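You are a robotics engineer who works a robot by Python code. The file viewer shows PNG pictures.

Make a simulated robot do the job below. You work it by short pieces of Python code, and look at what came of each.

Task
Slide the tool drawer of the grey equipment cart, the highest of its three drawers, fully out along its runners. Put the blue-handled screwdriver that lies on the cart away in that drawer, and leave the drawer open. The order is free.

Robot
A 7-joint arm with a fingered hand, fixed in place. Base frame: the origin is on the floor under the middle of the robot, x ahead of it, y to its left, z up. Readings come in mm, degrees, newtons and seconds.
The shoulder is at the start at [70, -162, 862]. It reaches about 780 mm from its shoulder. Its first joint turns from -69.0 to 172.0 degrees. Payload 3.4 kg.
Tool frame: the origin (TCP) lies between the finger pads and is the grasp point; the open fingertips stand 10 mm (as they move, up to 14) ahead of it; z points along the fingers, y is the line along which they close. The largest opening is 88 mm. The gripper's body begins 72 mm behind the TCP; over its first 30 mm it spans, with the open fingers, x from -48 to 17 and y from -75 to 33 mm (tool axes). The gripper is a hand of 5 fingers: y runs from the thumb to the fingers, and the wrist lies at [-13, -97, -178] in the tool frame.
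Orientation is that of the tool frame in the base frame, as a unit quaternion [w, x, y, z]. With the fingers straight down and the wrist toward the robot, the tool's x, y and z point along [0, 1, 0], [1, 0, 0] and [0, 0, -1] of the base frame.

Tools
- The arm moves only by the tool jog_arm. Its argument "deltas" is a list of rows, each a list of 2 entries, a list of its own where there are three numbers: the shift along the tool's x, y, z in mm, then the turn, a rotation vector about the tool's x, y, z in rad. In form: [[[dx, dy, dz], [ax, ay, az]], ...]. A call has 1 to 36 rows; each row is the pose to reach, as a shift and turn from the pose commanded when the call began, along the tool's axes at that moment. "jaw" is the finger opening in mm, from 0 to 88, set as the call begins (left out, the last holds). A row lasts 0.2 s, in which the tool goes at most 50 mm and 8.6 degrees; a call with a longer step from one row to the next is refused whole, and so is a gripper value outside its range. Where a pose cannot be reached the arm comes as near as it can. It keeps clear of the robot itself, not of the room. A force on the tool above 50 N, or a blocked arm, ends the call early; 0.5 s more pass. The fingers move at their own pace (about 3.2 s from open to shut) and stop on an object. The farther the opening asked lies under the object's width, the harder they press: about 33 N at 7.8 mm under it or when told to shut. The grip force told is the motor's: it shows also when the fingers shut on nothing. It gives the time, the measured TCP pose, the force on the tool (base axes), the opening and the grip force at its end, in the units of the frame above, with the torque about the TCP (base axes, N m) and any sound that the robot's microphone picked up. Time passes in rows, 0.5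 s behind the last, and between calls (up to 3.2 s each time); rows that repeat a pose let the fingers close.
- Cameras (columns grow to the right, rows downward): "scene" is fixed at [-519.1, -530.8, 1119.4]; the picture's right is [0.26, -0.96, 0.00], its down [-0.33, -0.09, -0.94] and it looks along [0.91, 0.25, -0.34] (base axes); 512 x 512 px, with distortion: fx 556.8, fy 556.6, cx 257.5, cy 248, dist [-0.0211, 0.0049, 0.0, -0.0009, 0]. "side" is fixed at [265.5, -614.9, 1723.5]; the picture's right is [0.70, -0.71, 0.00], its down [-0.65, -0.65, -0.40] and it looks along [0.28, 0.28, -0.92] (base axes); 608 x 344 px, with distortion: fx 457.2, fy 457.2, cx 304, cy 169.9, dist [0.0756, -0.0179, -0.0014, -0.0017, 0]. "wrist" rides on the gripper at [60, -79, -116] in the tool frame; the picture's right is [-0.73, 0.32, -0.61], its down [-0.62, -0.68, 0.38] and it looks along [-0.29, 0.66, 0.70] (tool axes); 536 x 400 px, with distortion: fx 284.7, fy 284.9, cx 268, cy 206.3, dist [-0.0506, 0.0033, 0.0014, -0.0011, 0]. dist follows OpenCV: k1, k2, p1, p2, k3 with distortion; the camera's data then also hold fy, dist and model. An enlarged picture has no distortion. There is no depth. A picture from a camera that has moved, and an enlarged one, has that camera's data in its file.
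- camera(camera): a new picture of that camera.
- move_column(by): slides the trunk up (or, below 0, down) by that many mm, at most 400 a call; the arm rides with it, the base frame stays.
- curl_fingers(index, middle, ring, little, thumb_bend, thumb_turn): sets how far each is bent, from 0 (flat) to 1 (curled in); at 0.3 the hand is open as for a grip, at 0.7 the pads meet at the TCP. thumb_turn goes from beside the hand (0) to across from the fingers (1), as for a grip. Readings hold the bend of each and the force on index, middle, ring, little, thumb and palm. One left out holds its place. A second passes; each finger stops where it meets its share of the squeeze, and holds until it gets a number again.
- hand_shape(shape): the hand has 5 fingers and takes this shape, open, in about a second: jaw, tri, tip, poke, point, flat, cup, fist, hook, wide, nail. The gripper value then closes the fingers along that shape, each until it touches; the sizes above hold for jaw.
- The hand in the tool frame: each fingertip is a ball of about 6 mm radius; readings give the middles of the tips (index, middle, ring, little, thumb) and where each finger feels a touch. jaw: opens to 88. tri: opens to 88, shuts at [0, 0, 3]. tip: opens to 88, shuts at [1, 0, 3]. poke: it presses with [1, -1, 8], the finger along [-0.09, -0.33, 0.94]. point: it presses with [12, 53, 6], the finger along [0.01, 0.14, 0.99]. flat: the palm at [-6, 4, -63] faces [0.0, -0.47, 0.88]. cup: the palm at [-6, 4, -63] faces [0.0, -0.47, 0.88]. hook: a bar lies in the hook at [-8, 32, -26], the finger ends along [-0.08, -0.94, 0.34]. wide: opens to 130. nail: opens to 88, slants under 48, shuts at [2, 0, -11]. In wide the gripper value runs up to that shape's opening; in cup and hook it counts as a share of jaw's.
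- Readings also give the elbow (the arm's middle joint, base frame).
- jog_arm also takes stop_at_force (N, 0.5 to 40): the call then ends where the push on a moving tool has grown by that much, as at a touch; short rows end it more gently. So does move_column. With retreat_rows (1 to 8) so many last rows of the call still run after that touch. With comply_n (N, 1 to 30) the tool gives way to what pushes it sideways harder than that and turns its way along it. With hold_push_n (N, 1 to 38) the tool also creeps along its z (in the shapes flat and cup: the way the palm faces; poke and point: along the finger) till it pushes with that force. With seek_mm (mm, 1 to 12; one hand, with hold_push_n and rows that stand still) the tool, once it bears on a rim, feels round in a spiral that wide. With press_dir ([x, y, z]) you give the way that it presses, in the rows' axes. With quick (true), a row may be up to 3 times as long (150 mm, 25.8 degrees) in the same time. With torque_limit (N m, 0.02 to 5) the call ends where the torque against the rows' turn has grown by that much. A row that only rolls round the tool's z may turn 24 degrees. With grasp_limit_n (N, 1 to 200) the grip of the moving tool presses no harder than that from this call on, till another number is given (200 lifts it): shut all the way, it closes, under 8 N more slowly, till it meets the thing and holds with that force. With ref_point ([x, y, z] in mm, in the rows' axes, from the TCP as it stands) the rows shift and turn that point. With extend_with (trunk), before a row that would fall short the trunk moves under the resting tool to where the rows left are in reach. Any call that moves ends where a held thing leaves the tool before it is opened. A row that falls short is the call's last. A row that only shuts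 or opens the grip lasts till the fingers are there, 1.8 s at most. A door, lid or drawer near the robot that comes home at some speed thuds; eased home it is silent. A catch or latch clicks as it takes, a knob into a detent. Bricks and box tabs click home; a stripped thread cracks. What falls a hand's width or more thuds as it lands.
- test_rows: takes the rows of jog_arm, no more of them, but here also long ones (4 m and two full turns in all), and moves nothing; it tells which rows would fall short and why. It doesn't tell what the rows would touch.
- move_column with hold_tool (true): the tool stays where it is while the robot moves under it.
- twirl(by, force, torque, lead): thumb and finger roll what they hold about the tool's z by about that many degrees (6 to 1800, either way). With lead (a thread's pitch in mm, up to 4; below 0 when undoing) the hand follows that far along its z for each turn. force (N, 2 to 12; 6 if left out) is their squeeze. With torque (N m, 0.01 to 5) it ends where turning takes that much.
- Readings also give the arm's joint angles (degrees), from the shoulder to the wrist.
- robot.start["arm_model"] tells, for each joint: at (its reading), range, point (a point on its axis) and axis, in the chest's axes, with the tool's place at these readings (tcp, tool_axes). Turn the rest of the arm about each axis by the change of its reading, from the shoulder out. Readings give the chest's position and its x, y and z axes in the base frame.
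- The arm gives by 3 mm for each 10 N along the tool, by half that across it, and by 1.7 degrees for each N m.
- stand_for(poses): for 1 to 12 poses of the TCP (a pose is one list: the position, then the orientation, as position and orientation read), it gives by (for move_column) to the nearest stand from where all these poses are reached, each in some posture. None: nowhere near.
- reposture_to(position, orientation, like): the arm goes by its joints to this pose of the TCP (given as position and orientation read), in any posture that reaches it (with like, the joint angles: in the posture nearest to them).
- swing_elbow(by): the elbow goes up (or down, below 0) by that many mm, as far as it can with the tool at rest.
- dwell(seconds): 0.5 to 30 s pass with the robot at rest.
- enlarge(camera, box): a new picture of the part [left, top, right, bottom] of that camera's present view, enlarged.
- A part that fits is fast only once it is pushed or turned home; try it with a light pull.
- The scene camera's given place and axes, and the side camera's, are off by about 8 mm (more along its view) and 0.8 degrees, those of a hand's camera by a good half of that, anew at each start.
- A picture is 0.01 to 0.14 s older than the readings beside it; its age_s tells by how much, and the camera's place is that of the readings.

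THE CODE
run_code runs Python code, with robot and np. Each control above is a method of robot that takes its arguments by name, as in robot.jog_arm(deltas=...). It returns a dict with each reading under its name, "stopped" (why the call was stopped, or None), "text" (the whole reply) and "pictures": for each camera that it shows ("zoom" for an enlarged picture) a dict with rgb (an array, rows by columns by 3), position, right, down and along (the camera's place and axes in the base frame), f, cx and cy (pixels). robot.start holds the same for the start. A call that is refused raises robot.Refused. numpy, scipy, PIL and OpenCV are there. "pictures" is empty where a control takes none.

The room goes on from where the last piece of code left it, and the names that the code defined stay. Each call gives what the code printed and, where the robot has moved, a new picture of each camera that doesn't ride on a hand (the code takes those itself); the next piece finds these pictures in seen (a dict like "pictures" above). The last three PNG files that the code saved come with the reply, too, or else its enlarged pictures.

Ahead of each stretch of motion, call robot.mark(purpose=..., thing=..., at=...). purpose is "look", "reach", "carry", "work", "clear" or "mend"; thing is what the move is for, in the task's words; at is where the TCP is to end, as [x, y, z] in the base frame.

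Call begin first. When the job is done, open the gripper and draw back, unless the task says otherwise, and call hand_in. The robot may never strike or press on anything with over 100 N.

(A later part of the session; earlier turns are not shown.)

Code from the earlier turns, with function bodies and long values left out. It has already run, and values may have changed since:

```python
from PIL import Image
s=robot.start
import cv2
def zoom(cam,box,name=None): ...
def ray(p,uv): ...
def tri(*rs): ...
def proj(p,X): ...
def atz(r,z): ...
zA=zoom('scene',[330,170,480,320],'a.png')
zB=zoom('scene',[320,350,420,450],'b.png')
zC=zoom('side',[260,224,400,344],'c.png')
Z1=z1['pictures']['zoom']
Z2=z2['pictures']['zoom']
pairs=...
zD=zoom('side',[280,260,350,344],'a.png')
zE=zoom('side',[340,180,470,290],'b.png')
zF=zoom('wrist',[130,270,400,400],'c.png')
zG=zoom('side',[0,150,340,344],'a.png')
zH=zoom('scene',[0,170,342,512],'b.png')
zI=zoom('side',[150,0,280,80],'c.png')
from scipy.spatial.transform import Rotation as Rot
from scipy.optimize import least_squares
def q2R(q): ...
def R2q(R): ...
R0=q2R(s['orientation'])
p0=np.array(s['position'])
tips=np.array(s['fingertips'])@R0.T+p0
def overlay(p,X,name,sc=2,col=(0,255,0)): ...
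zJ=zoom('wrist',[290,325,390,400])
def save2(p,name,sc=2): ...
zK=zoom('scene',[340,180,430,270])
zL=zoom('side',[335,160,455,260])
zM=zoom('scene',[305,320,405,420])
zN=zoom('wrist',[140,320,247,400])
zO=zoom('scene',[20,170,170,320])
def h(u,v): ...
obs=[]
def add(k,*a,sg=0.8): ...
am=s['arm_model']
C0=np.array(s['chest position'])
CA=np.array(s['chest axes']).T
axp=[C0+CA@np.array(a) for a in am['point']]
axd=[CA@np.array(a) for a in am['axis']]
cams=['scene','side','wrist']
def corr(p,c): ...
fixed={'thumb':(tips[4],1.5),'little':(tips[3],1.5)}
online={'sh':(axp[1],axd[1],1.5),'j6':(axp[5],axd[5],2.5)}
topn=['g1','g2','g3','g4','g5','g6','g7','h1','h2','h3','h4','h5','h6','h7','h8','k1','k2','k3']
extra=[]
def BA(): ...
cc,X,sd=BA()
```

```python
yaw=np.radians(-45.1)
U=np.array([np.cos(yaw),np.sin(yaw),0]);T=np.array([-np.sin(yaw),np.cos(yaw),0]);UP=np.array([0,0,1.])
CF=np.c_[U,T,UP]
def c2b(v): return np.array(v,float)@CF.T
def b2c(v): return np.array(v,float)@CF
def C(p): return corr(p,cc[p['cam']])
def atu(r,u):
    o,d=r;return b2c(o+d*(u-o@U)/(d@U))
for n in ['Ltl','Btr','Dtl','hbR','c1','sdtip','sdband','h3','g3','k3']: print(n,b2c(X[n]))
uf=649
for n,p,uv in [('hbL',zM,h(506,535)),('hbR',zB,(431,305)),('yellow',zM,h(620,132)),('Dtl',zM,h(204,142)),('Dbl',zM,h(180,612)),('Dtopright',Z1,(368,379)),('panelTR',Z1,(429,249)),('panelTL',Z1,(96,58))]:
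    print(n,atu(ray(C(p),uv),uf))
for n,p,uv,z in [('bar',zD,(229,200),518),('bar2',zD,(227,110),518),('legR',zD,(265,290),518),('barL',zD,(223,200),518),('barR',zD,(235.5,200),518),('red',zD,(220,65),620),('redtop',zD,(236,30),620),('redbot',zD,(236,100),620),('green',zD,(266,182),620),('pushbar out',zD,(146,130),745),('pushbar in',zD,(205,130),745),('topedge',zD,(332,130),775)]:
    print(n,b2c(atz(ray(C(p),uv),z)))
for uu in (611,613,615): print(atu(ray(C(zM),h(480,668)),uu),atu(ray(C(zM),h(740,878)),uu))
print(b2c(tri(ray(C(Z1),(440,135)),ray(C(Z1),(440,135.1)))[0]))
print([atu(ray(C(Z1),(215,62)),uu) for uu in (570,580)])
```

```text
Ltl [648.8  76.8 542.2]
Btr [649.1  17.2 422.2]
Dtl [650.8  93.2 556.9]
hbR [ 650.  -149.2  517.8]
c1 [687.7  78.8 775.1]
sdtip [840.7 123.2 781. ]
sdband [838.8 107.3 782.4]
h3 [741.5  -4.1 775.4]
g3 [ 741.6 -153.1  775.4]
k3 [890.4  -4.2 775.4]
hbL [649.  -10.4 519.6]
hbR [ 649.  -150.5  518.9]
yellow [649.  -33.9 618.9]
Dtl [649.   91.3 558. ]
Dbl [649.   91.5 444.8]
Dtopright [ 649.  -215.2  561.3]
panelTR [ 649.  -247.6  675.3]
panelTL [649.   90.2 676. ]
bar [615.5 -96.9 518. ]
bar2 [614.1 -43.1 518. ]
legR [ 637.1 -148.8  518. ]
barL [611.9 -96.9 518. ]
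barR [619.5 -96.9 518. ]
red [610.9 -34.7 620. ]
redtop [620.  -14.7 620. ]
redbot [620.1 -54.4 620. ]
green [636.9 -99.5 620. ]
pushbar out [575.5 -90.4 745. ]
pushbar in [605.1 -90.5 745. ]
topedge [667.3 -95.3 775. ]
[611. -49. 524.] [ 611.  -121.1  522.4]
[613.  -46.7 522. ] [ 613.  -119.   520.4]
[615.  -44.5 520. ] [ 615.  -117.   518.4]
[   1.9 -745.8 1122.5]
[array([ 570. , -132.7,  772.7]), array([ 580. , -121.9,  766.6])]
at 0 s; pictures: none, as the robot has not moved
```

```python
Q0=np.array(am['at']);RNG=np.array(am['range']);AP=np.array(am['point']);AD=np.array(am['axis']);AD/=np.linalg.norm(AD,axis=1)[:,None]
TC0=np.array(am['tcp']);TR0=np.array(am['tool_axes']).T
def rod(a,th):
    K=np.array([[0,-a[2],a[1]],[a[2],0,-a[0]],[-a[1],a[0],0]]);return np.eye(3)+np.sin(th)*K+(1-np.cos(th))*K@K
def fk(q,dz=0):
    R=CA.copy();t=C0+[0,0,dz];pts=[]
    for i in range(7):
        pts.append(R@AP[i]+t)
        Ri=rod(AD[i],np.radians(q[i]-Q0[i]))
        t=t+R@(AP[i]-Ri@AP[i]);R=R@Ri
    return R@TC0+t,R@TR0,np.array(pts)
def ik(p,R,q0,dz=0,w=0.01):
    def r(q):
        a,b,_=fk(q,dz);return np.r_[a-p,300*Rot.from_matrix(b@R.T).as_rotvec(),w*(q-q0)]
    o=least_squares(r,np.clip(q0,RNG[:,0]+.1,RNG[:,1]-.1),bounds=(RNG[:,0],RNG[:,1]))
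    return o.x,np.linalg.norm(o.fun[:6])
def Rt(th,yw=0):
    th=np.radians(th);z=np.array([np.sin(th),0,-np.cos(th)]);y=np.array([np.cos(th),0,np.sin(th)])
    return CF@rod(UP,np.radians(yw))@np.c_[np.cross(y,z),y,z]
print(fk(Q0)[0], np.linalg.norm(AP[3]-AP[1]),np.linalg.norm(AP[5]-AP[3]))
for j4 in (2,20,40,60,100,144):
    q=Q0.copy();q[3]=j4;pp=fk(q)[2];print(j4,np.linalg.norm(pp[5]-pp[1]))
rng=np.random.default_rng(0)
for dz in (100,200):
  for name,pc,th in [('grip',[620,-80,514],45),('mid',[420,-80,514],45),('end',[300,-80,514],45),('sd',[830,-30,793],10),('put',[450,-130,475],10)]:
    sols=[]
    for k in range(25):
        q,e=ik(c2b(pc),Rt(th),rng.uniform(RNG[:,0],RNG[:,1]),dz,0.002)
        if e<1: sols.append(q)
    print(dz,name,len(sols))
    for q in sorted(sols,key=lambda q:q[0])[::max(1,len(sols)//5)]: print('   ',q,b2c(fk(q,dz)[2][3]))
```

```text
[ 531.5 -133.9 1057.1] 310.2492868646115 262.63196682810724
2 570.9158625814906
20 571.3279888438411
40 555.4138291088582
60 522.7569515525443
100 411.7995951583253
144 234.93664257184014
100 grip 15
    [-17.8  41.8 -12.5  81.4 113.8  51.7 -54.4] [ 275.3 -238.1  729.9]
    [  -7.7    3.4   40.4   81.3 -132.9   -5.5  141.3] [ 176.8 -104.1  654.4]
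    [ 22.2  62.7 -89.2  81.3 -36.9 -81.  150.4] [ 394.9 -203.5  807.3]
    [  25.5  -11.    94.2   81.4   74.5  -40.4 -110.7] [235.6  50.6 682.4]
    [  48.6   -1.3  130.7   81.4   53.5  -66.7 -126.4] [329.9  81.4 743.1]
100 mid 12
    [-44.2  13.1   0.3 104.4 -94.6 -50.4 122.7] [  81.1 -247.8  726.1]
    [ -43.6    5.2    7.7  104.4 -101.7  -41.2  124.5] [  52.2 -222.2  719.8]
    [ -40.3   -7.9   20.6  104.4 -120.   -26.6  134.5] [  15.8 -167.7  710.1]
    [-37.1  38.8 -28.4 104.4 -75.7 -81.  125.5] [ 202.2 -285.6  747.8]
    [-37.1  38.8 -28.4 104.4 -75.7 -81.  125.5] [ 202.2 -285.6  747.8]
    [-37.1  38.8 -28.4 104.4 104.3  81.  -54.5] [ 202.3 -285.6  747.8]
100 end 15
    [ -53.    13.7  -17.9  104.5 -103.4  -70.9  128.8] [  51.9 -269.1  758.1]
    [-52.8 -23.   18.5 104.5  27.2  36.  -18.6] [ -65.1 -135.7  766. ]
    [-52.8 -23.   18.5 104.5  27.2  36.  -18.6] [ -65.1 -135.7  766. ]
    [-49.4  21.9 -27.3 104.5 -96.5 -81.  127. ] [  93.2 -282.   752.8]
    [-49.4  21.9 -27.3 104.5 -96.5 -81.  127. ] [  93.2 -282.   752.8]
100 sd 21
    [ -64.5  147.   -32.7   51.  -143.9  -16.3  -20.7] [ 460.1  -24.3 1048. ]
    [ -58.9  131.5    1.7   51.   -58.9   20.7 -140. ] [ 462.8  -91.9 1043.5]
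    [ 63.4  60.6 -38.2  51.1  39.9 -60.8  29.9] [ 461.8 -135.   907. ]
    [ 89.   66.2 -91.1  51.1  62.  -49.2  41.4] [ 463.3 -148.4  958.8]
    [ 104.2   64.4 -120.2   51.  -106.    42.  -134.6] [ 463.7 -143.4  986.2]
    [ 115.4   59.3 -147.    51.   -91.3   33.6 -132.5] [ 463.7 -129.2 1013.5]
100 put 16
    [-47.   31.5   9.7 110.7 159.   43.5 -99.3] [ 161.  -302.6  763.4]
    [-42.4  16.4  21.4 110.7 -10.6 -38.4  53.9] [ 107.8 -259.1  727.3]
    [-32.3  -1.3  37.9 110.7   7.2 -37.7  15.2] [  68.9 -175.   688.4]
    [ -9.7  75.  -66.9 110.7 154.2  68.3 -37.5] [ 366.7 -274.6  856.2]
    [  55.1   68.  -147.   110.7  -19.5  -77.5  165.4] [ 429.3 -196.1  867.8]
    [155.8 107.5 131.1 110.7 -26.7 -65.8 137.1] [ 348.2 -288.2  850.5]
200 grip 9
    [ 1.4 13.9 27.7 39.2 25.9 34.3 -7.7] [ 249.8 -102.6  765.9]
    [  2.8  32.9 -35.2  39.2 -81.8 -54.2 157.3] [ 299.6 -147.2  795.1]
    [  3.8  34.1 -40.1  39.2 -77.7 -55.8 157.7] [ 304.4 -147.5  797.6]
    [  6.6  36.3 -51.6  39.2 -68.8 -59.4 159. ] [ 315.2 -146.5  803.3]
    [  8.5  37.4 -58.5  39.2 -63.6 -61.4 160. ] [ 321.4 -145.   806.5]
    [ 14.3  39.2 -77.2  39.2 129.7  66.2 -16.5] [ 336.8 -137.3  814.2]
    [ 18.1   3.7  88.7  39.1 -64.6  42.1  27.4] [266.5 -30.6 770.7]
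    [ 19.5  39.5 -93.   39.2 -39.5 -69.6 167.1] [ 347.8 -127.9  819.6]
    [  23.3   39.1 -104.6   39.2  -31.5  -71.6  170.1] [ 354.6 -119.2  822.7]
200 mid 15
    [-30.4   7.2   2.3  72.1  63.2  51.4 -32.5] [ 101.1 -184.8  783.2]
    [-25.8  25.7 -29.1  72.1  93.4  73.2 -37.5] [ 179.4 -221.9  795.1]
    [-21.4  31.2 -41.7  72.1 -77.2 -81.  143.6] [ 210.1 -222.5  798.9]
    [-21.4  31.2 -41.7  72.1 -77.2 -81.  143.6] [ 210.1 -222.5  798.9]
    [-17.7 -18.5  50.3  72.1 -13.3  36.2  12.1] [ 57.6 -61.9 770.7]
200 end 9
    [ -40.1   -3.3    0.5   72.2 -129.5  -61.1  154. ] [  27.7 -177.   807.4]
    [-40.   -3.8   1.3  72.2  49.5  60.7 -25.6] [  26.  -175.1  807.5]
    [ -39.9    1.    -6.2   72.2 -121.9  -65.2  150.7] [  42.1 -190.6  806.4]
    [-39.3   4.2 -11.3  72.2  63.6  68.6 -31.3] [  54.3 -199.5  805.5]
    [ -38.4    7.8  -17.2   72.2 -110.5  -72.6  146.8] [  69.  -208.1  804.2]
    [-35.4  14.7 -29.3  72.2 -99.3 -81.  144.5] [ 101.3 -219.7  801. ]
    [-35.4  14.7 -29.3  72.2 -99.3 -81.  144.5] [ 101.3 -219.7  801. ]
    [-35.4  14.7 -29.4  72.2  80.7  81.  -35.5] [ 101.4 -219.7  801. ]
    [-33.7 -23.   34.7  72.2   5.2  49.6   0. ] [-10.2 -89.9 806.9]
200 sd 15
    [ 47.1  46.2  -2.8  43.8  18.6 -53.3  18.5] [446.8 -95.3 936.3]
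    [ 51.1  33.7  30.4  43.8  -5.5 -55.1   0.1] [442.4 -45.5 924.6]
    [  75.8   61.8  -93.1   43.7 -117.3   35.5 -132.5] [ 465.  -129.2 1018.3]
    [  85.9   60.5 -115.8   43.8   72.6  -30.    51.7] [ 468.5 -122.3 1037. ]
    [ 96.2  31.8 144.1  43.8  74.8  15.7 136.2] [ 470.    -8.7 1066.3]
200 put 16
    [-31.9  38.6 -15.7  83.8 138.8  39.8 -65.2] [ 221.7 -271.5  838.2]
    [-25.9  48.1 -33.3  83.7 -39.1 -47.8 128.3] [ 268.3 -271.4  855.5]
    [-21.9  -3.4  41.7  83.7  15.2 -18.5  -2.4] [  97.7 -132.7  766.8]
    [ -1.4  58.6 -76.4  83.7 -31.1 -59.9 149.5] [ 342.9 -238.5  877.1]
    [  32.5   54.1 -129.9   83.7  -18.7  -69.4  171.9] [ 397.5 -166.8  884.2]
    [168.7 123.5 119.2  83.8 145.9  56.3 -37.1] [ 320.9 -253.   871.6]
at 0 s; pictures: none, as the robot has not moved
```

```python
def Ru(ph,yw=0):
    ph=np.radians(ph);z=np.array([np.cos(ph),0,np.sin(ph)]);y=np.array([np.sin(ph),0,-np.cos(ph)])
    return CF@rod(UP,np.radians(yw))@np.c_[np.cross(y,z),y,z]
def pose(pc,R): return [float(v) for v in c2b(pc)]+R2q(R)
for ue in (350,300,250,200):
    r=robot.stand_for(poses=[pose([u,-88,520],Ru(5)) for u in np.linspace(618,ue,6)]+[pose([830,-30,793],Rt(10)),pose([450,-130,475],Rt(5))])
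    print(ue,r['text'])
def ikj(p,R,q0,dz,j,val):
    def r(q):
        a,b,_=fk(q,dz);return np.r_[a-p,300*Rot.from_matrix(b@R.T).as_rotvec(),0.3*(q[j]-val),0.001*(q-q0)]
    o=least_squares(r,np.clip(q0,RNG[:,0]+.1,RNG[:,1]-.1),bounds=(RNG[:,0],RNG[:,1]))
    return o.x,np.linalg.norm(o.fun[:6])
dz=190
qs,e=ik(p0,R0,Q0,dz);print('start',qs,e)
for j3 in (-10,-30,-50):
    q=np.array([-15,40,j3,90,-60,-50,-50.])
    for u in (618,540,450,350,250):
        q,e=ikj(c2b([u,-88,520]),Ru(5),q,dz,2,j3);pp=fk(q,dz)[2]
        print(j3,u,q,round(e,1),'elbow',pp[3],'wrist',pp[5])
        if u==540 and j3==-30: qpre=q.copy()
for a in np.linspace(0,1,11):
    q=qs+(qpre-qs)*a;p,R,pp=fk(q,dz);print(round(a,1),b2c(p),b2c(pp[5]),b2c(pp[3]),b2c(R[:,2]))
```

```text
350 by: 100.0
300 by: 100.0
250 by: None
200 by: None
start [ 146.    34.6 -133.1  101.8  -79.    56.2 -122.1] 0.003403110871346813
-10 618 [ -7.   30.  -10.   59.2 -54.4 -29.8 -68. ] 0.0 elbow [  65.8 -312.1  780.3] wrist [ 251.8 -359.5  601.1]
-10 540 [-19.4  27.  -10.   74.5 -56.5 -38.7 -68.1] 0.0 elbow [   5.3 -297.9  780.8] wrist [ 196.7 -304.3  601.1]
-10 450 [-30.3  20.2 -10.   84.4 -66.  -44.4 -65.4] 0.0 elbow [ -52.  -263.9  785.8] wrist [ 133.2 -240.5  601.1]
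-10 350 [-40.1   9.5 -10.   88.  -82.5 -46.5 -58.9] 0.0 elbow [-104.5 -208.1  800.1] wrist [  62.6 -169.7  601.1]
-10 250 [ -47.8   -2.1  -10.    84.3 -103.7  -48.4  -46.5] 0.0 elbow [-139.  -145.5  823.9] wrist [ -8.  -98.9 601.1]
-30 618 [ -3.3  38.5 -30.   59.2 -47.4 -38.1 -56. ] 0.0 elbow [  81.3 -343.1  800.2] wrist [ 251.8 -359.5  601.1]
-30 540 [-14.7  38.  -30.   74.5 -49.  -49.6 -56.3] 0.0 elbow [  30.8 -340.7  801.4] wrist [ 196.7 -304.3  601.1]
-30 450 [-25.1  33.1 -30.   84.4 -56.6 -58.5 -55.6] 0.0 elbow [ -19.6 -318.8  799.9] wrist [ 133.2 -240.5  601.1]
-30 350 [-34.7  23.8 -30.   88.  -69.5 -63.7 -53.7] 0.0 elbow [ -73.  -273.5  800.6] wrist [  62.6 -169.7  601.1]
-30 250 [-42.6  12.2 -30.   84.3 -85.5 -66.1 -48.2] 0.0 elbow [-117.5 -213.1  810.7] wrist [ -8.  -98.9 601.1]
-50 618 [  3.5  44.6 -50.   59.2 -40.3 -44.5 -45.9] 0.0 elbow [ 103.6 -363.1  817.9] wrist [ 251.8 -359.5  601.1]
-50 540 [ -6.4  45.4 -50.   74.5 -41.7 -57.6 -46.4] 0.0 elbow [  63.3 -366.4  818.6] wrist [ 196.7 -304.3  601.1]
-50 450 [-15.9  41.8 -50.   84.4 -47.9 -68.9 -46.6] 0.0 elbow [  21.4 -351.5  811.2] wrist [ 133.2 -240.5  601.1]
-50 350 [-25.3  33.6 -50.   88.  -58.4 -77.2 -46.8] 0.0 elbow [ -27.8 -314.8  800.5] wrist [  62.6 -169.7  601.1]
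-50 250 [-33.9  22.2 -49.3  84.3 -71.6 -81.  -45. ] 0.0 elbow [ -77.8 -258.8  797.3] wrist [ -8.  -98.9 601.1]
0.0 [ 470.   279.8 1056.3] [ 410.8  201.9 1234.1] [ 393.3  -58.7 1261.6] [-0.  0. -1.]
0.1 [ 419.1  347.  1005.7] [ 421.2  237.5 1176.6] [ 427.6  -22.8 1211.3] [-0.3  0.2 -0.9]
0.2 [374.5 396.9 974.3] [ 429.9  261.1 1114.6] [ 451.6    1.8 1150. ] [-0.6  0.3 -0.7]
0.3 [352.7 432.2 956.3] [ 437.4  272.6 1048.8] [ 463.6   13.4 1082.1] [-0.8  0.5 -0.4]
0.4 [362.8 452.8 938.2] [443.5 271.1 979. ] [ 463.1   11.4 1012.4] [-0.8  0.6 -0. ]
0.5 [403.7 453.7 903.8] [446.8 255.3 905.8] [450.2  -4.2 946. ] [-0.5  0.8  0.3]
0.6 [463.4 425.4 842.8] [445.3 223.6 830.6] [426.  -32.1 887.5] [-0.2  0.9  0.5]
0.7 [523.  358.  755.9] [436.6 174.4 756.7] [392.4 -70.4 841.1] [0.3 0.8 0.5]
0.8 [563.  246.  657.1] [418.6 107.1 689.4] [ 351.9 -116.4  810. ] [0.7 0.7 0.3]
0.9 [569.9  92.8 570. ] [390.9  22.8 635.2] [ 307.7 -167.1  796.4] [0.9 0.4 0.2]
1.0 [540. -88. 520.] [354.4 -75.5 601.1] [ 263.1 -218.7  801.4] [ 1.  -0.   0.1]
at 0 s; pictures: scene, side
```

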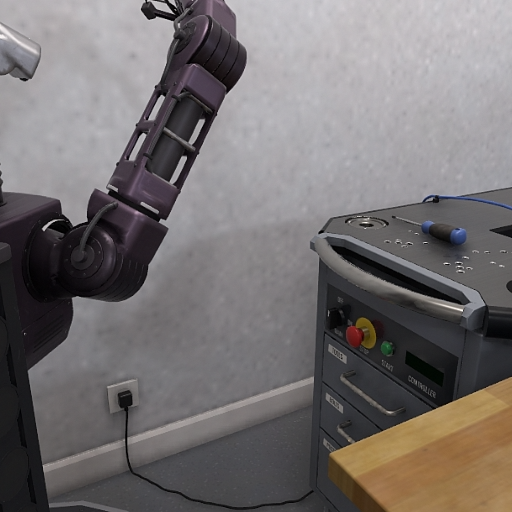

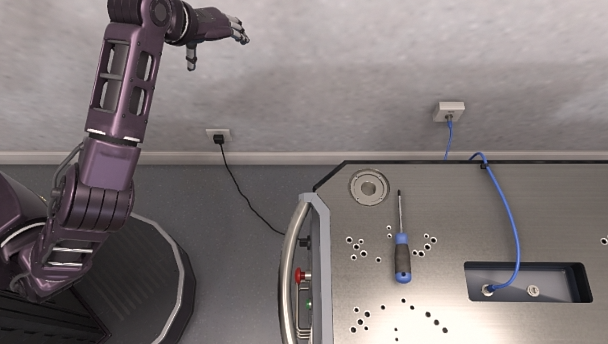

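```python
pre=np.array([535,-88,512.])
robot.mark(purpose='reach',thing='tool drawer handle',at=[float(v) for v in c2b([619,-88,520])])
r=robot.move_column(by=170,hold_tool=True)
print(r['text'])
```

```text
time: 3.1
position: [529.4, -136.3, 1055.8]
orientation: [-0.001, 0.707, 0.707, 0.0]
contact_force: [0.3, 0.3, -0.4]
torque: [-0.01, 0.03, -0.01]
opening: 87.9
gripper_force: 0.1
shape: jaw
bend: [0.3, 0.3, 0.3, 0.3, 0.3, 0.97]
finger forces: [0.0, 0.1, 0.0, 0.1, 0.0, 0.0]
fingertips: [[4.6, 48.8, 2.2], [-9.2, 50.0, 2.7], [-23.1, 50.3, -0.5], [-36.3, 47.8, -16.7], [0.2, -50.0, 1.2]]
joint angles: [148.7, 32.3, -134.9, 98.5, -73.7, 56.3, -126.1]
elbow: [229.2, -309.3, 1255.2]
trunk travel left (down, up): [-518.0, 422.0]
chest position: [1.1, -1.4, 1030.8]
chest axes: [[1.0, 0.0, -0.0006], [0.0, 1.0, 0.0015], [0.0006, -0.0015, 1.0]]
at 3 s; pictures: scene, side
```

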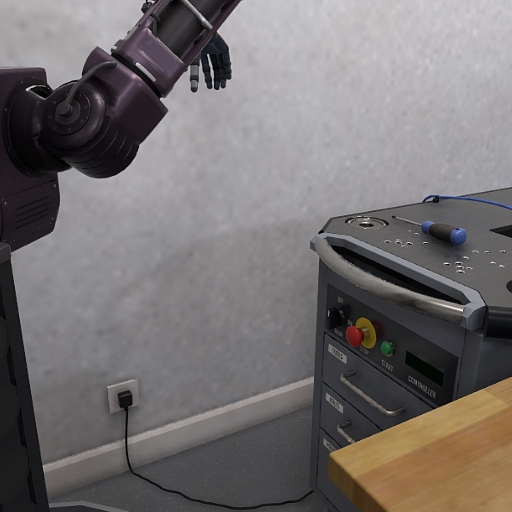

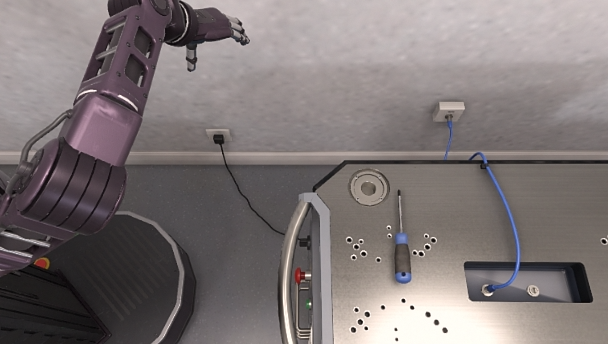

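```python
last=r;dz=169
Rn=q2R(r['orientation']);pn=np.array(r['position']);qn=np.array(r['joint angles'])
tips1=np.array(r['fingertips'])@Rn.T+pn
zP=zoom('scene',[165,20,251,106]);zP['cam']='scene';overlay(C(zP),tips1,'a.png')
print(fk(qn,dz)[0],pn)
def optpath(qa,qb,N=10,wp=.25,wr=1.0,pen=None,init=None):
    def res(x):
        Q=np.vstack([qa,x.reshape(-1,7),qb]);F=[fk(q,dz) for q in Q]
        r=[np.diff(Q,axis=0).ravel()]
        for a,b in zip(F[:-1],F[1:]):
            r.append(wp*(b[0]-a[0]));r.append(wr*np.degrees(Rot.from_matrix(b[1]@a[1].T).as_rotvec()))
        if pen: r+= [pen(f) for f in F[1:-1]]
        return np.concatenate(r)
    x0=(np.linspace(qa,qb,N+1)[1:-1] if init is None else init)
    lo=np.tile(RNG[:,0]+8,N-1);hi=np.tile(RNG[:,1]-8,N-1)
    o=least_squares(res,np.clip(x0.ravel(),lo+.1,hi-.1),bounds=(lo,hi),max_nfev=25)
    return np.vstack([qa,o.x.reshape(-1,7),qb])
qpre,e=ikj(c2b(pre),Ru(5),qpre,dz,2,-30)
Qp=optpath(qn,qpre,wp=.8,wr=1.5)
for q in Qp:
    p,R,pp=fk(q,dz);print(q,b2c(p),b2c(pp[5]),b2c(pp[3]),b2c(R[:,2]),b2c(R[:,1]))
print(np.degrees(Rot.from_matrix(Ru(5)@Rn.T).as_rotvec())@CF)
```

```text
[ 531.4 -134.7 1055.9] [ 529.4 -136.3 1055.8]
[ 148.7   32.3 -134.9   98.5  -73.7   56.3 -126.1] [ 470.5  281.3 1055.9] [ 411.   204.1 1233.9] [ 381.4  -56.2 1252.7] [-0. -0. -1.] [ 0.7  0.7 -0. ]
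[ 137.    51.7 -127.1  104.3  -77.2   52.2 -118.7] [485.7 253.2 996.6] [ 473.   144.6 1167.7] [ 436.1 -115.4 1172.2] [-0.3  0.2 -0.9] [ 0.8  0.6 -0.1]
[ 121.    68.7 -118.2  108.8  -79.6   43.9 -113.2] [499.1 222.8 937.8] [ 512.2   81.7 1083.1] [ 449.3 -173.2 1089.2] [-0.5  0.4 -0.7] [ 0.8  0.5 -0.2]
[ 100.5   80.5 -109.1  111.6  -79.6   30.  -108. ] [510.3 189.6 880.3] [522.2  22.6 995. ] [ 432.5 -220.8 1035.7] [-0.5  0.7 -0.5] [ 0.8  0.4 -0.3]
[  77.4   86.7 -101.   112.7  -77.3   12.  -102. ] [519.5 154.4 824.6] [509.7 -26.7 915.6] [ 413.  -249.6 1015.5] [-0.4  0.9 -0.3] [ 0.8  0.2 -0.5]
[ 53.8  87.8 -93.3 111.9 -73.4  -7.3 -94.6] [527.3 117.9 770.1] [483.9 -65.  846.6] [ 405.1 -258.6 1005.6] [-0.2  1.  -0.1] [ 0.8  0.1 -0.6]
[ 31.3  84.6 -84.4 109.3 -68.4 -25.6 -86.1] [533.5  80.3 716.1] [450.5 -91.9 784.3] [ 403.5 -256.6  983.4] [ 0.1  1.  -0. ] [ 0.7 -0.1 -0.7]
[ 11.4  77.7 -73.5 104.6 -62.7 -40.4 -77.2] [537.7  41.2 662.7] [ 413.  -106.   725.6] [ 393.1 -254.3  941.5] [0.4 0.9 0.1] [ 0.5 -0.1 -0.8]
[ -4.   67.1 -60.1  97.8 -56.9 -49.9 -69.2] [539.3  -0.1 610.5] [ 377.1 -105.5  671.7] [ 362.6 -255.   887.1] [0.7 0.7 0.1] [ 0.4 -0.2 -0.9]
[-13.4  53.8 -45.3  89.4 -51.7 -53.4 -62.8] [538.3 -43.3 560.2] [353.  -92.2 626.9] [ 314.2 -250.5  832.9] [0.9 0.4 0.1] [ 0.2 -0.1 -1. ]
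[-16.7  39.9 -30.   79.7 -46.7 -52.2 -58.1] [535. -88. 512.] [349.4 -75.5 593.1] [ 264.4 -229.6  788. ] [ 1.  -0.   0.1] [ 0.1  0.  -1. ]
[-105.6  -43.9   97. ]
at 3 s; pictures: a.png
```

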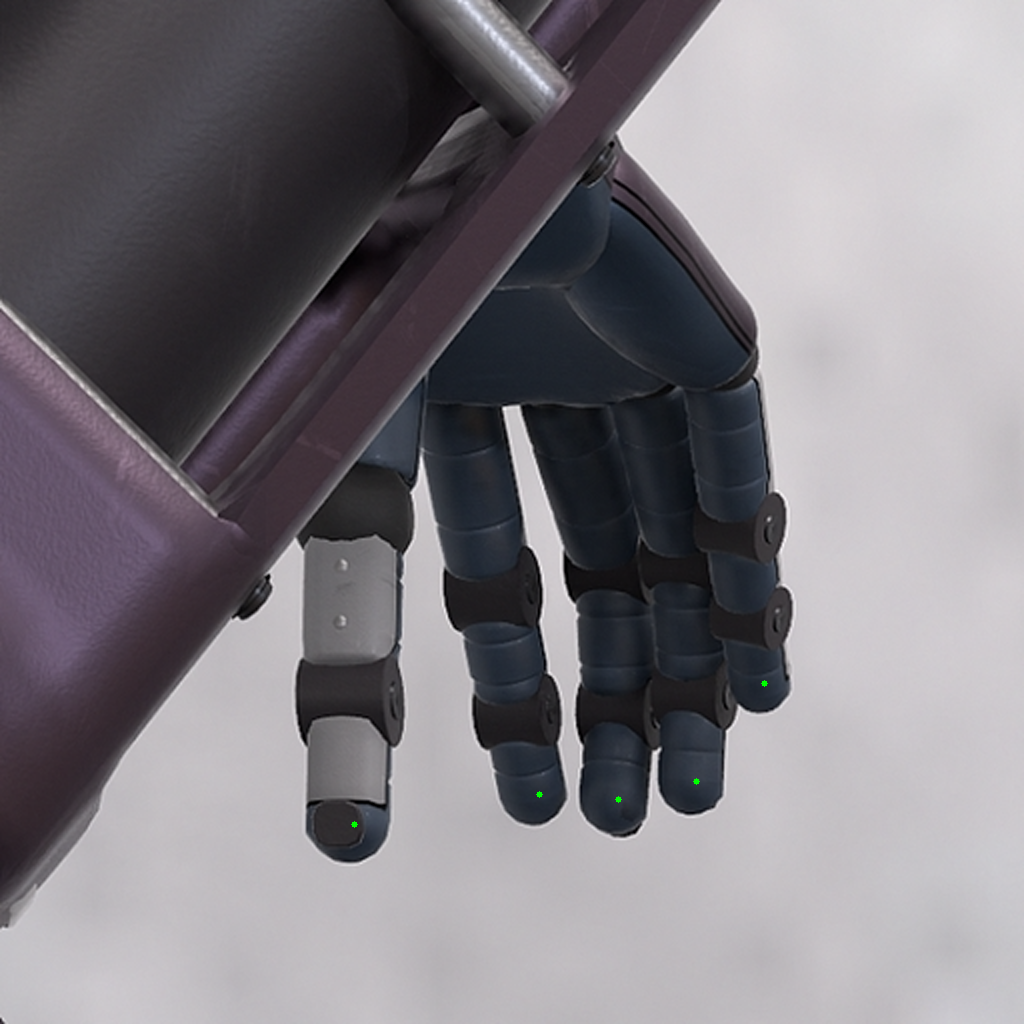

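```python
from scipy.spatial.transform import Slerp, RotationSpline
from scipy.interpolate import CubicSpline
cmd=[p0.copy(),R0.copy()]
def rows(poses,base=None):
    p,R=base or cmd
    return [[[float(v) for v in R.T@(a-p)],[float(v) for v in Rot.from_matrix(R.T@b).as_rotvec()]] for a,b in poses]
def steps(poses):
    ps=[tuple(cmd)]+list(poses)
    return max(np.linalg.norm(b[0]-a[0]) for a,b in zip(ps,ps[1:])),max(np.degrees(Rot.from_matrix(b[1]@a[1].T).magnitude()) for a,b in zip(ps,ps[1:]))
def ease(n,a=3,b=3):
    v=np.minimum(1,np.minimum((np.arange(n)+1)/(a+1),(n-np.arange(n))/(b+1)));return np.cumsum(v)/v.sum()
def go(poses,**k):
    global last
    r=robot.jog_arm(deltas=rows(poses),**k);last=r
    if r['stopped'] is None and not ({'comply_n','hold_push_n'}&set(k)): cmd[:]=[poses[-1][0].copy(),poses[-1][1].copy()]
    else: cmd[:]=[np.array(r['position']),q2R(r['orientation'])]
    print(r['text']);print('cart frame',b2c(r['position']),'force',b2c(r['contact_force']))
    return r
rs=RotationSpline(np.linspace(0,1,11),Rot.from_matrix([R0]+[fk(q,dz)[1] for q in Qp[1:-1]]+[Ru(5)]))
pre=np.array([550,-88,514.])
def bez(Ps,a):
    Ps=[np.array(p,float) for p in Ps]
    while len(Ps)>1: Ps=[p*(1-a)+q*a for p,q in zip(Ps,Ps[1:])]
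    return Ps[0]
path=[(c2b(bez([b2c(p0),[490,170,870],[470,40,650],pre],a)),rs(min(a,1)).as_matrix()) for a in ease(28)]
print(steps(path))
hp=np.array([[0,62,9],[-48,62,-20],[20,62,-20],[0,-57,9],[60,-79,-116],[-13,-97,-178],[-48,33,-72],[17,33,-72]])
for p,R in path[::3]:
    H=b2c(hp@R.T+p);i=H[:,0].argmax();print(b2c(p),i,H[i],H[5])
t=robot.test_rows(deltas=rows(path));print({k:v for k,v in t.items() if k!='pictures'})
t=robot.test_rows(deltas=rows(path+[(c2b([u,-88,520]),Ru(5)) for u in (619,500,450,400,360,330,300,270)]));print(t['text'])
```

```text
(np.float64(27.620564404423266), np.float64(9.999921566594336))
[ 470.5  276.5 1050.7] 1 [ 549.1  285.2 1068.2] [ 416.5  195.4 1228.9]
[474.9 246.3 999.5] 1 [555.7 245.6 994.3] [ 462.4  137.3 1170.5]
[478.9 204.6 929.7] 6 [554.6 152.3 939.7] [ 493.9   57.2 1068.6]
[482.  161.7 859.2] 7 [548.9 128.6 890.8] [487.2 -12.9 963. ]
[485.8 117.6 789.3] 2 [552.3 115.2 774.3] [456.6 -66.3 870.4]
[491.7  72.7 721.1] 2 [549.1  51.7 690.9] [ 416.6 -102.9  790.4]
[501.2  27.1 655.9] 2 [541.2  -6.9 612.5] [ 376.  -120.   718.6]
[515.7 -18.8 594.9] 0 [542.2 -22.4 538.2] [ 346.9 -113.6  656.5]
[536.6 -64.9 539.4] 0 [554.7 -67.3 479.4] [347.9 -88.7 610.6]
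[550. -88. 514.] 0 [564.4 -88.  453. ] [364.2 -75.  595.1]
{'stopped': None, 'text': 'would fall short: row 14, 15, 16, 17, 18, 19, 20, 21, 22, 23, 24, 25, 26, 27, 28 (row 14: joint 3, 5 at its end (1 is at the shoulder); short by 28.0 mm and 8.0 degrees; another posture of the arm reaches the last pose; with extend_with the robot looks for a place from which the rows are in reach)\nfingertips at the last pose, as now bent (base frame): [[327.0, -460.0, 467.0], [338.0, -451.0, 466.0], [346.0, -439.0, 466.0], [344.0, -418.0, 466.0], [324.0, -449.0, 566.0]]', 'would fall short': 'row 14, 15, 16, 17, 18, 19, 20, 21, 22, 23, 24, 25, 26, 27, 28 (row 14: joint 3, 5 at its end (1 is at the shoulder); short by 28.0 mm and 8.0 degrees; another posture of the arm reaches the last pose; with extend_with the robot looks for a place from which the rows are in reach)', 'fingertips at the last pose, as now bent (base frame)': [[327.0, -460.0, 467.0], [338.0, -451.0, 466.0], [346.0, -439.0, 466.0], [344.0, -418.0, 466.0], [324.0, -449.0, 566.0]]}
would fall short: row 14, 15, 16, 17, 18, 19, 20, 21, 22, 23, 24, 25, 26, 27, 28, 29, 30, 31, 32, 33, 34, 35, 36 (row 14: joint 3, 5 at its end (1 is at the shoulder); short by 28.0 mm and 8.0 degrees; another posture of the arm reaches the last pose; with extend_with the robot looks for a place from which the rows are in reach)
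fingertips at the last pose, as now bent (base frame): [[130.0, -261.0, 472.0], [141.0, -252.0, 471.0], [148.0, -240.0, 471.0], [146.0, -220.0, 472.0], [127.0, -251.0, 571.0]]
at 3 s; pictures: scene, side
```

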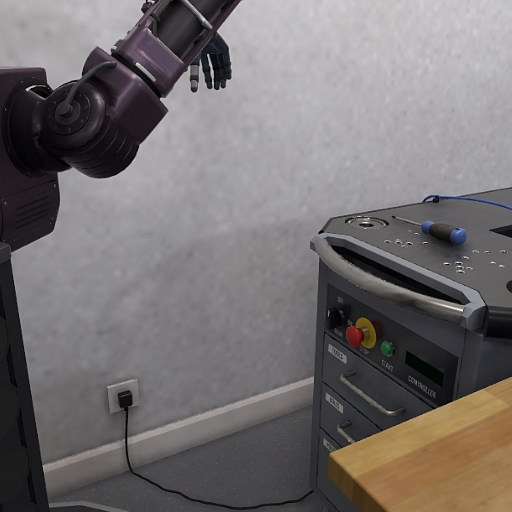

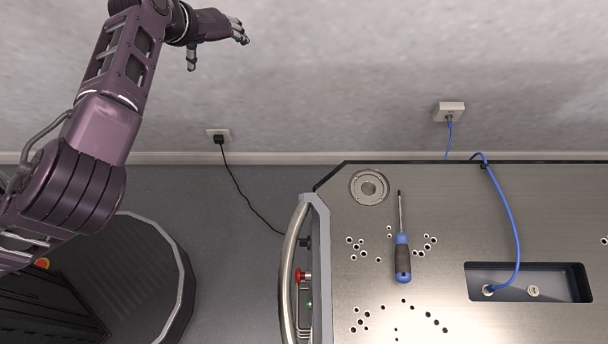

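```python
def pen(f):
    p,R,pp=f;H=b2c(hp@R.T+p)
    return np.r_[0.5*np.maximum(0,H[:,0]-535),0.5*max(0,H[5,0]-480)]
qpre,e=ikj(c2b(pre),Ru(5),qpre,dz,2,-30)
def lin(qa,qb,n=8,show=True):
    L=0;pv=None
    for a in np.linspace(0,1,n+1):
        q=qa+(qb-qa)*a;p,R,pp=fk(q,dz);H=b2c(hp@R.T+p)
        if pv is not None: L+=np.linalg.norm(p-pv)
        pv=p
        if show: print(round(a,2),b2c(p),'wr',b2c(pp[5]),'el',b2c(pp[3]),'max',H.max(0))
    return L
for a,j3 in ((.5,-80),(.6,-70),(.7,-60)):
    pm=c2b(bez([b2c(p0),[480,170,870],[450,40,650],pre],a));Rm=rs(a).as_matrix()
    qm,e=ikj(pm,Rm,Qp[int(a*10)],dz,2,j3);print(a,qm,e)
    print(lin(qn,qm),np.linalg.norm(pm-pn))
```

```text
0.5 [  33.2   91.7  -80.   122.3  -60.4  -16.  -111.1] 4.258618730206401e-05
0.0 [ 470.5  281.3 1055.9] wr [ 411.   204.1 1233.9] el [ 381.4  -56.2 1252.7] max [ 548.3  339.4 1234. ]
0.12 [441.6 304.  980.5] wr [ 441.9  205.1 1157.7] el [ 428.4  -54.6 1194.1] max [ 521.3  361.8 1157.7]
0.25 [415.9 310.7 925.8] wr [ 463.   191.3 1083.1] el [ 458.2  -66.8 1131.4] max [ 503.2  365.9 1083. ]
0.38 [402.5 304.6 886.4] wr [ 475.   163.8 1013.3] el [ 470.9  -92.  1072.6] max [ 490.4  354.6 1024.3]
0.5 [403.9 286.4 854.9] wr [478.4 124.3 951.7] el [ 468.4 -127.6 1025. ] max [483.3 332.2 981. ]
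0.62 [417.4 255.6 826.4] wr [473.9  75.9 901.8] el [ 454.4 -169.2  994.2] max [493.9 296.4 941.3]
0.75 [437.5 212.4 800.2] wr [463.2  22.3 866.4] el [ 433.8 -211.1  983.3] max [509.  245.8 908.6]
0.88 [458.4 159.5 779. ] wr [448.7 -31.5 847. ] el [ 412.2 -247.3  992.1] max [523.8 183.6 886.9]
1.0 [476.2 102.7 766.3] wr [432.9 -80.2 842.8] el [ 394.4 -272.3 1017.7] max [540.7 116.7 878.5]
443.1495389788078 338.89789468617744
0.6 [  9.   86.2 -70.  117.5 -66.9 -34.1 -92.8] 1.0065467828048456e-05
0.0 [ 470.5  281.3 1055.9] wr [ 411.   204.1 1233.9] el [ 381.4  -56.2 1252.7] max [ 548.3  339.4 1234. ]
0.12 [436.  317.1 969.3] wr [ 442.3  213.8 1143.9] el [ 433.   -45.3 1185.6] max [ 515.6  374.2 1143.9]
0.25 [405.8 331.  907. ] wr [ 461.5  203.6 1054.9] el [ 463.9  -52.6 1112.4] max [ 493.9  384.1 1054.8]
0.38 [392.8 327.2 861.3] wr [469.4 175.1 971.6] el [ 474.5  -77.3 1043.8] max [476.6 374.1 993.5]
0.5 [399.4 306.  821.8] wr [467.1 130.8 898.7] el [ 467.9 -115.6  989.5] max [477.1 348.5 937.3]
0.62 [419.7 265.8 783.3] wr [455.9  74.5 840.7] el [ 449.8 -161.3  956.2] max [492.3 301.3 885. ]
0.75 [444.4 207.5 747.8] wr [438.4  11.7 801. ] el [ 427.  -206.8  946.3] max [506.6 233.8 843.3]
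0.88 [466.2 137.  721.5] wr [418.1 -51.1 780.8] el [ 406.5 -244.5  958.1] max [525.3 152.9 818.2]
1.0 [481.5  65.1 710. ] wr [ 398.5 -107.1  778.2] el [ 393.9 -268.3  985.5] max [536.5  77.1 811.6]
547.9989667110959 406.64348267855445
0.7 [ -7.5  76.5 -60.  110.1 -65.2 -45.6 -81.4] 5.539526659263846e-06
0.0 [ 470.5  281.3 1055.9] wr [ 411.   204.1 1233.9] el [ 381.4  -56.2 1252.7] max [ 548.3  339.4 1234. ]
0.12 [428.2 329.9 964.9] wr [ 440.   223.4 1137.2] el [ 434.7  -35.5 1181.1] max [ 508.2  386.5 1137.2]
0.25 [392.4 352.6 901. ] wr [ 456.4  219.5 1040.3] el [ 465.8  -35.9 1100.5] max [ 480.9  404.4 1042.4]
0.38 [379.9 354.4 853.5] wr [461.1 194.3 948.1] el [ 474.8  -57.  1023.1] max [461.2 400.6 978.6]
0.5 [392.9 334.4 808.3] wr [455.  149.9 865.8] el [465.2 -95.  960. ] max [470.1 375.4 911. ]
0.62 [421.7 288.4 758.7] wr [439.4  90.2 798.6] el [ 443.1 -143.3  918.9] max [486.6 321.3 844.6]
0.75 [453.  215.9 709.5] wr [416.9  20.5 750.9] el [ 415.9 -193.7  902.7] max [508.  238.5 789.7]
0.88 [477.  124.1 672.1] wr [391.  -52.  724.8] el [ 391.1 -238.4  909.8] max [524.5 135.1 755.7]
1.0 [490.5  27.1 655.9] wr [ 365.8 -120.1  718.8] el [ 374.7 -270.8  933.7] max [530.5  43.4 746.2]
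656.1785462706608 472.92124848665486
at 3 s; pictures: none, as the robot has not moved
```

```python
sl=Slerp([0,1],Rot.from_matrix([R0,Ru(5)]))
def sim(path,q):
    out=[]
    for p,R in path:
        q,e=ik(p,R,q,dz);out.append((q,e))
    return out
cands={}
for on,of in (('opt',rs),('slerp',sl)):
  for dt in (0,60,120):
    for pw in (1,1.5):
      path=[(c2b(bez([b2c(p0),[490,170+dt,870],[470,40+dt,650],pre],a)),of(min(a,1)**pw).as_matrix()) for a in ease(30)]
      t=robot.test_rows(deltas=rows(path+[(c2b([u,-88,520]),Ru(5)) for u in (619,450,400,360,330,300)]))
      o=sim(path,qn);cands[on,dt,pw]=path
      print(on,dt,pw,np.array(steps(path)),t['would fall short'][:150],o[-1][0],round(max(e for _,e in o)))
```

```text
opt 0 1 [25.6  9.3] row 15, 16, 17, 18, 19, 20, 21, 22, 23, 24, 25, 26, 27, 28, 29, 30, 31, 32, 33, 34, 35, 36 (row 15: joint 3, 5 at its end (1 is at the shoulder); shor [ 142.2  147.  -147.    97.2 -141.4   34.7   19. ] 181
opt 0 1.5 [25.6 13.2] row 16, 17, 18, 19, 20, 21, 22, 23, 24, 25, 26, 27, 28, 29, 30, 31, 32, 33, 34, 35, 36 (row 16: joint 3, 7 at its end (1 is at the shoulder); short by [  32.1   51.6 -115.4   78.2  -18.4  -72.5  -20.4] 95
opt 60 1 [26.8  9.3] row 25, 26, 27, 28, 29, 30, 31, 32, 33, 34, 35, 36 (row 25: joint 5, 7 at its end (1 is at the shoulder); short by 9.0 mm and 132.0 degrees; another p [  -7.3   -8.    47.7   78.2 -164.     9.7  -17.4] 0
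opt 60 1.5 [26.8 13.2] row 27, 28, 29, 30, 31, 32, 33, 34, 35, 36 (row 27: joint 7 at its end (1 is at the shoulder); short by 20.0 mm and 254.0 degrees; another posture of  [  30.7   52.  -112.9   78.2  -19.3  -72.1  -21.5] 0
opt 120 1 [31.3  9.3] row 25, 26, 27, 28, 29, 30, 31, 32, 33, 34, 35, 36 (row 25: joint 5, 7 at its end (1 is at the shoulder); short by 11.0 mm and 133.0 degrees; another  [  -7.3   -8.    47.7   78.2 -164.     9.7  -17.4] 0
opt 120 1.5 [31.3 13.2] row 27, 28, 29, 30, 31, 32, 33, 34, 35, 36 (row 27: joint 5, 7 at its end (1 is at the shoulder); short by 11.0 mm and 116.0 degrees; another posture  [  -7.2   -8.1   48.    78.2 -163.     9.8  -18.6] 0
slerp 0 1 [25.6  5.6] row 21, 22, 23, 24, 25, 26, 27, 28, 29, 30, 31, 32, 33, 34, 35, 36 (row 21: joint 3, 6 at its end (1 is at the shoulder); short by 24.0 mm and 6.0 deg [  41.6   28.1 -147.    62.1 -164.    77.8 -172. ] 106
slerp 0 1.5 [25.6  8. ] row 23, 24, 25, 26, 27, 28, 29, 30, 31, 32, 33, 34, 35, 36 (row 23: joint 3, 5 at its end (1 is at the shoulder); short by 11.0 mm and 3.0 degrees; an [  41.6   28.1 -147.    62.1 -164.    77.8 -172. ] 106
slerp 60 1 [26.8  5.6] row 22, 23, 24, 25, 26, 27, 28, 29, 30, 31, 32, 33, 34, 35, 36 (row 22: joint 3, 6 at its end (1 is at the shoulder); short by 26.0 mm and 6.0 degrees [  41.6   28.1 -147.    62.1 -164.    77.8 -172. ] 106
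slerp 60 1.5 [26.8  8. ] row 24, 25, 26, 27, 28, 29, 30, 31, 32, 33, 34, 35, 36 (row 24: joint 3, 5 at its end (1 is at the shoulder); short by 8.0 mm and 2.0 degrees; another [  41.6   28.1 -147.    62.1 -164.    77.8 -172. ] 106
slerp 120 1 [31.3  5.6] row 23, 24, 25, 26, 27, 28, 29, 30, 31, 32, 33, 34, 35, 36 (row 23: joint 3, 6, 7 at its end (1 is at the shoulder); short by 9.0 mm and 2.0 degrees;  [  41.6   28.1 -147.    62.1 -164.    77.8 -172. ] 106
slerp 120 1.5 [31.3  8. ] row 25, 26, 27, 28, 29, 30, 31, 32, 33, 34, 35, 36 (row 25: joint 3, 5, 6, 7 at its end (1 is at the shoulder); short by 12.0 mm and 3.0 degrees; anot [  41.6   28.1 -147.    62.1 -164.    77.8 -172. ] 106
at 3 s; pictures: scene, side
```

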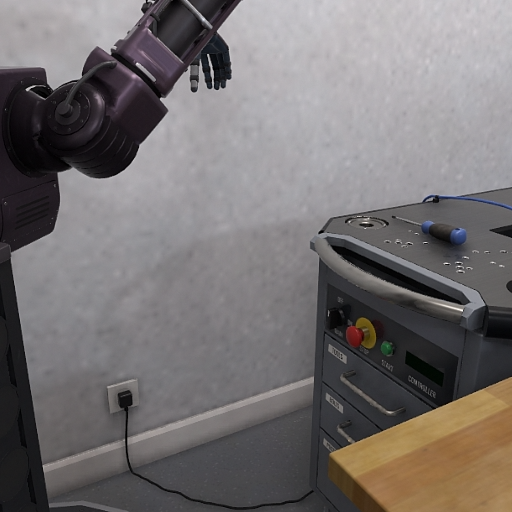

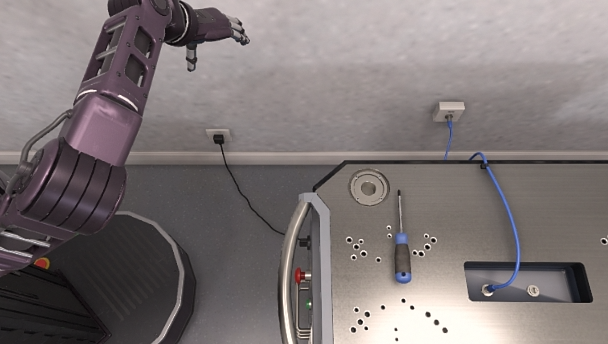

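```python
def seg(a,b,n,ea=3,eb=3):
    S=Slerp([0,1],Rot.from_matrix([a[1],b[1]]))
    return [(a[0]+(b[0]-a[0])*t,S(min(t,1)).as_matrix()) for t in ease(n,ea,eb)]
def resm(qm):
    F=[fk(qn+(qm-qn)*a,dz) for a in np.linspace(0,1,7)]
    L=sum(np.linalg.norm(b[0]-a[0]) for a,b in zip(F,F[1:]))+np.linalg.norm(F[-1][0]-c2b(pre))
    A=sum(Rot.from_matrix(b[1]@a[1].T).magnitude() for a,b in zip(F,F[1:]))+Rot.from_matrix(Ru(5)@F[-1][1].T).magnitude()
    resm.L=L;resm.A=np.degrees(A)
    return np.r_[(L-650)/5,(np.degrees(A)-150)/5,max(0,qm[5]+22)*3,max(0,qm[1]-76)*3,(qm[2]+60)/2,np.concatenate([pen(f) for f in F[3:]])*3]
o=least_squares(resm,Qp[6]);qm=o.x;resm(qm);print(qm,resm.L,resm.A)
lin(qn,qm)
pm,Rm,_=fk(qm,dz)
p2=seg((pm,Rm),(c2b(pre),Ru(5)),16)+[(c2b([u,-88,520]),Ru(5)) for u in (619,550,500,450,400,350,300)]
for (p,R),(q,e) in zip(p2,sim(p2,qm)):
    pp=fk(q,dz)[2];print(b2c(p),q,round(e),'el',pp[3],b2c(hp@R.T+p).max(0))
```

```text
[  42.    76.9  -81.5  111.7 -102.4  -21.4 -113.5] 775.1093436023599 231.19027964262168
0.0 [ 470.5  281.3 1055.9] wr [ 411.   204.1 1233.9] el [ 381.4  -56.2 1252.7] max [ 548.3  339.4 1234. ]
0.12 [456.2 314.6 993.7] wr [ 437.3  211.8 1167.7] el [ 423.2  -48.2 1201.7] max [ 535.2  372.8 1167.7]
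0.25 [441.  333.4 943. ] wr [ 457.3  207.7 1101.5] el [ 452.6  -51.1 1145.9] max [ 521.3  389.7 1101.4]
0.38 [431.2 338.9 902.6] wr [ 471.3  192.3 1037.1] el [ 469.2  -64.8 1090.6] max [ 517.2  391.9 1036.9]
0.5 [429.3 331.6 869.8] wr [479.3 166.4 976.6] el [ 473.9  -88.3 1040.6] max [516.7 383.8 991.3]
0.62 [434.7 311.7 842. ] wr [481.5 131.3 922.2] el [ 468.6 -119.1 1000.4] max [519.8 361.7 952.8]
0.75 [444.1 280.3 818.5] wr [478.4  88.8 876.3] el [ 455.9 -154.4  973. ] max [524.5 326.7 918.5]
0.88 [453.5 239.6 800.3] wr [470.9  41.5 840.8] el [ 439.1 -190.4  959.9] max [528.5 281.8 891.1]
1.0 [459.1 193.6 789.1] wr [460.3  -7.5 816.9] el [ 421.7 -223.5  961.2] max [530.3 231.8 872.4]
[460.9 188.2 783.8] [  40.2   76.8  -81.8  111.2 -100.8  -24.7 -113.9] 0 el [ 137.4 -456.3  958.5] [531.  224.8 864.8]
[464.4 177.3 773.2] [  36.9   76.3  -82.7  110.   -98.4  -31.1 -113.6] 0 el [ 134.4 -455.4  952.5] [532.2 210.7 849.7]
[469.6 161.1 757.4] [  32.4   74.9  -83.8  107.7  -95.7  -40.1 -111.6] 0 el [ 131.3 -452.8  941.4] [535.3 189.5 827.2]
[476.6 139.4 736.2] [  26.8   72.2  -84.7  104.3  -92.4  -50.9 -107.4] 0 el [ 128.2 -447.4  923.6] [543.6 161.2 798. ]
[483.6 117.8 715. ] [  21.9   68.9  -84.9  100.5  -89.   -59.9 -102.1] 0 el [ 124.8 -439.9  904. ] [549.7 133.1 769.9]
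[490.6  96.1 693.9] [ 17.7  65.4 -84.3  96.7 -85.  -67.2 -96. ] 0 el [ 120.6 -430.9  884.4] [553.7 105.4 743.1]
[497.6  74.5 672.7] [ 14.   61.9 -83.2  93.2 -80.5 -72.6 -89.3] 0 el [ 115.6 -421.1  866.2] [555.8  86.5 717.8]
[504.6  52.8 651.6] [ 11.   58.7 -81.5  90.  -75.5 -76.2 -82.2] 0 el [ 110.3 -411.4  850.5] [559.1  67.6 694.2]
[511.5  31.1 630.4] [  8.5  56.  -79.5  87.3 -70.  -78.1 -75.1] 0 el [ 105.  -402.5  837.8] [561.9  47.3 672.5]
[518.5   9.5 609.2] [  6.5  53.9 -77.2  85.2 -64.2 -78.4 -68.1] 0 el [ 100.3 -395.2  828.3] [563.6  25.7 655.9]
[525.5 -12.2 588.1] [  4.9  52.4 -74.7  83.5 -58.1 -77.3 -61.3] 0 el [  96.5 -389.9  821.9] [564.5   7.6 639.2]
[532.5 -33.8 566.9] [  3.7  51.5 -72.   82.1 -51.6 -74.8 -54.9] 0 el [  93.5 -386.9  818.3] [564.7  -6.2 621.5]
[539.5 -55.5 545.7] [  2.8  51.2 -69.3  80.8 -44.9 -71.  -49. ] 0 el [  91.7 -386.1  817.3] [564.6 -19.7 602.9]
[544.8 -71.8 529.9] [  2.4  51.4 -67.3  79.7 -39.6 -67.3 -45. ] 0 el [  91.  -386.8  817.9] [564.5 -29.8 594.1]
[548.3 -82.6 519.3] [  2.2  51.5 -66.   78.7 -36.  -64.4 -42.5] 0 el [  90.9 -387.6  818.9] [564.4 -36.6 594.8]
[550. -88. 514.] [  2.2  51.7 -65.3  78.2 -34.2 -62.8 -41.3] 0 el [  90.9 -388.2  819.4] [564.4 -40.  595.1]
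[619. -88. 520.] [  9.   51.7 -64.3  67.3 -31.7 -51.2 -42.6] 0 el [ 116.2 -388.6  823.8] [633.4 -40.  601.1]
[550. -88. 520.] [  2.   52.8 -65.3  80.1 -33.5 -63.6 -41.9] 0 el [  90.2 -392.2  823.7] [564.4 -40.  601.1]
[500. -88. 520.] [ -2.3  51.8 -66.4  86.6 -36.  -71.6 -41.4] 0 el [  73.7 -388.4  818.7] [514.4 -40.  601.1]
[450. -88. 520.] [ -6.3  49.6 -68.   91.1 -39.2 -78.8 -41.1] 0 el [  57.5 -379.9  810.4] [464.4 -40.  601.1]
[400. -88. 520.] [-16.6  44.1 -59.4  93.8 -47.1 -81.  -45.2] 0 el [  16.8 -359.3  797.6] [414.4 -40.  601.1]
[350. -88. 520.] [-25.8  37.  -51.9  94.6 -56.2 -81.  -48.7] 0 el [ -26.5 -330.1  789. ] [364.4 -40.  601.1]
[300. -88. 520.] [-32.4  30.  -48.3  93.7 -64.7 -81.  -49.8] 0 el [ -62.  -298.2  785.8] [314.4 -40.  601.1]
at 3 s; pictures: none, as the robot has not moved
```

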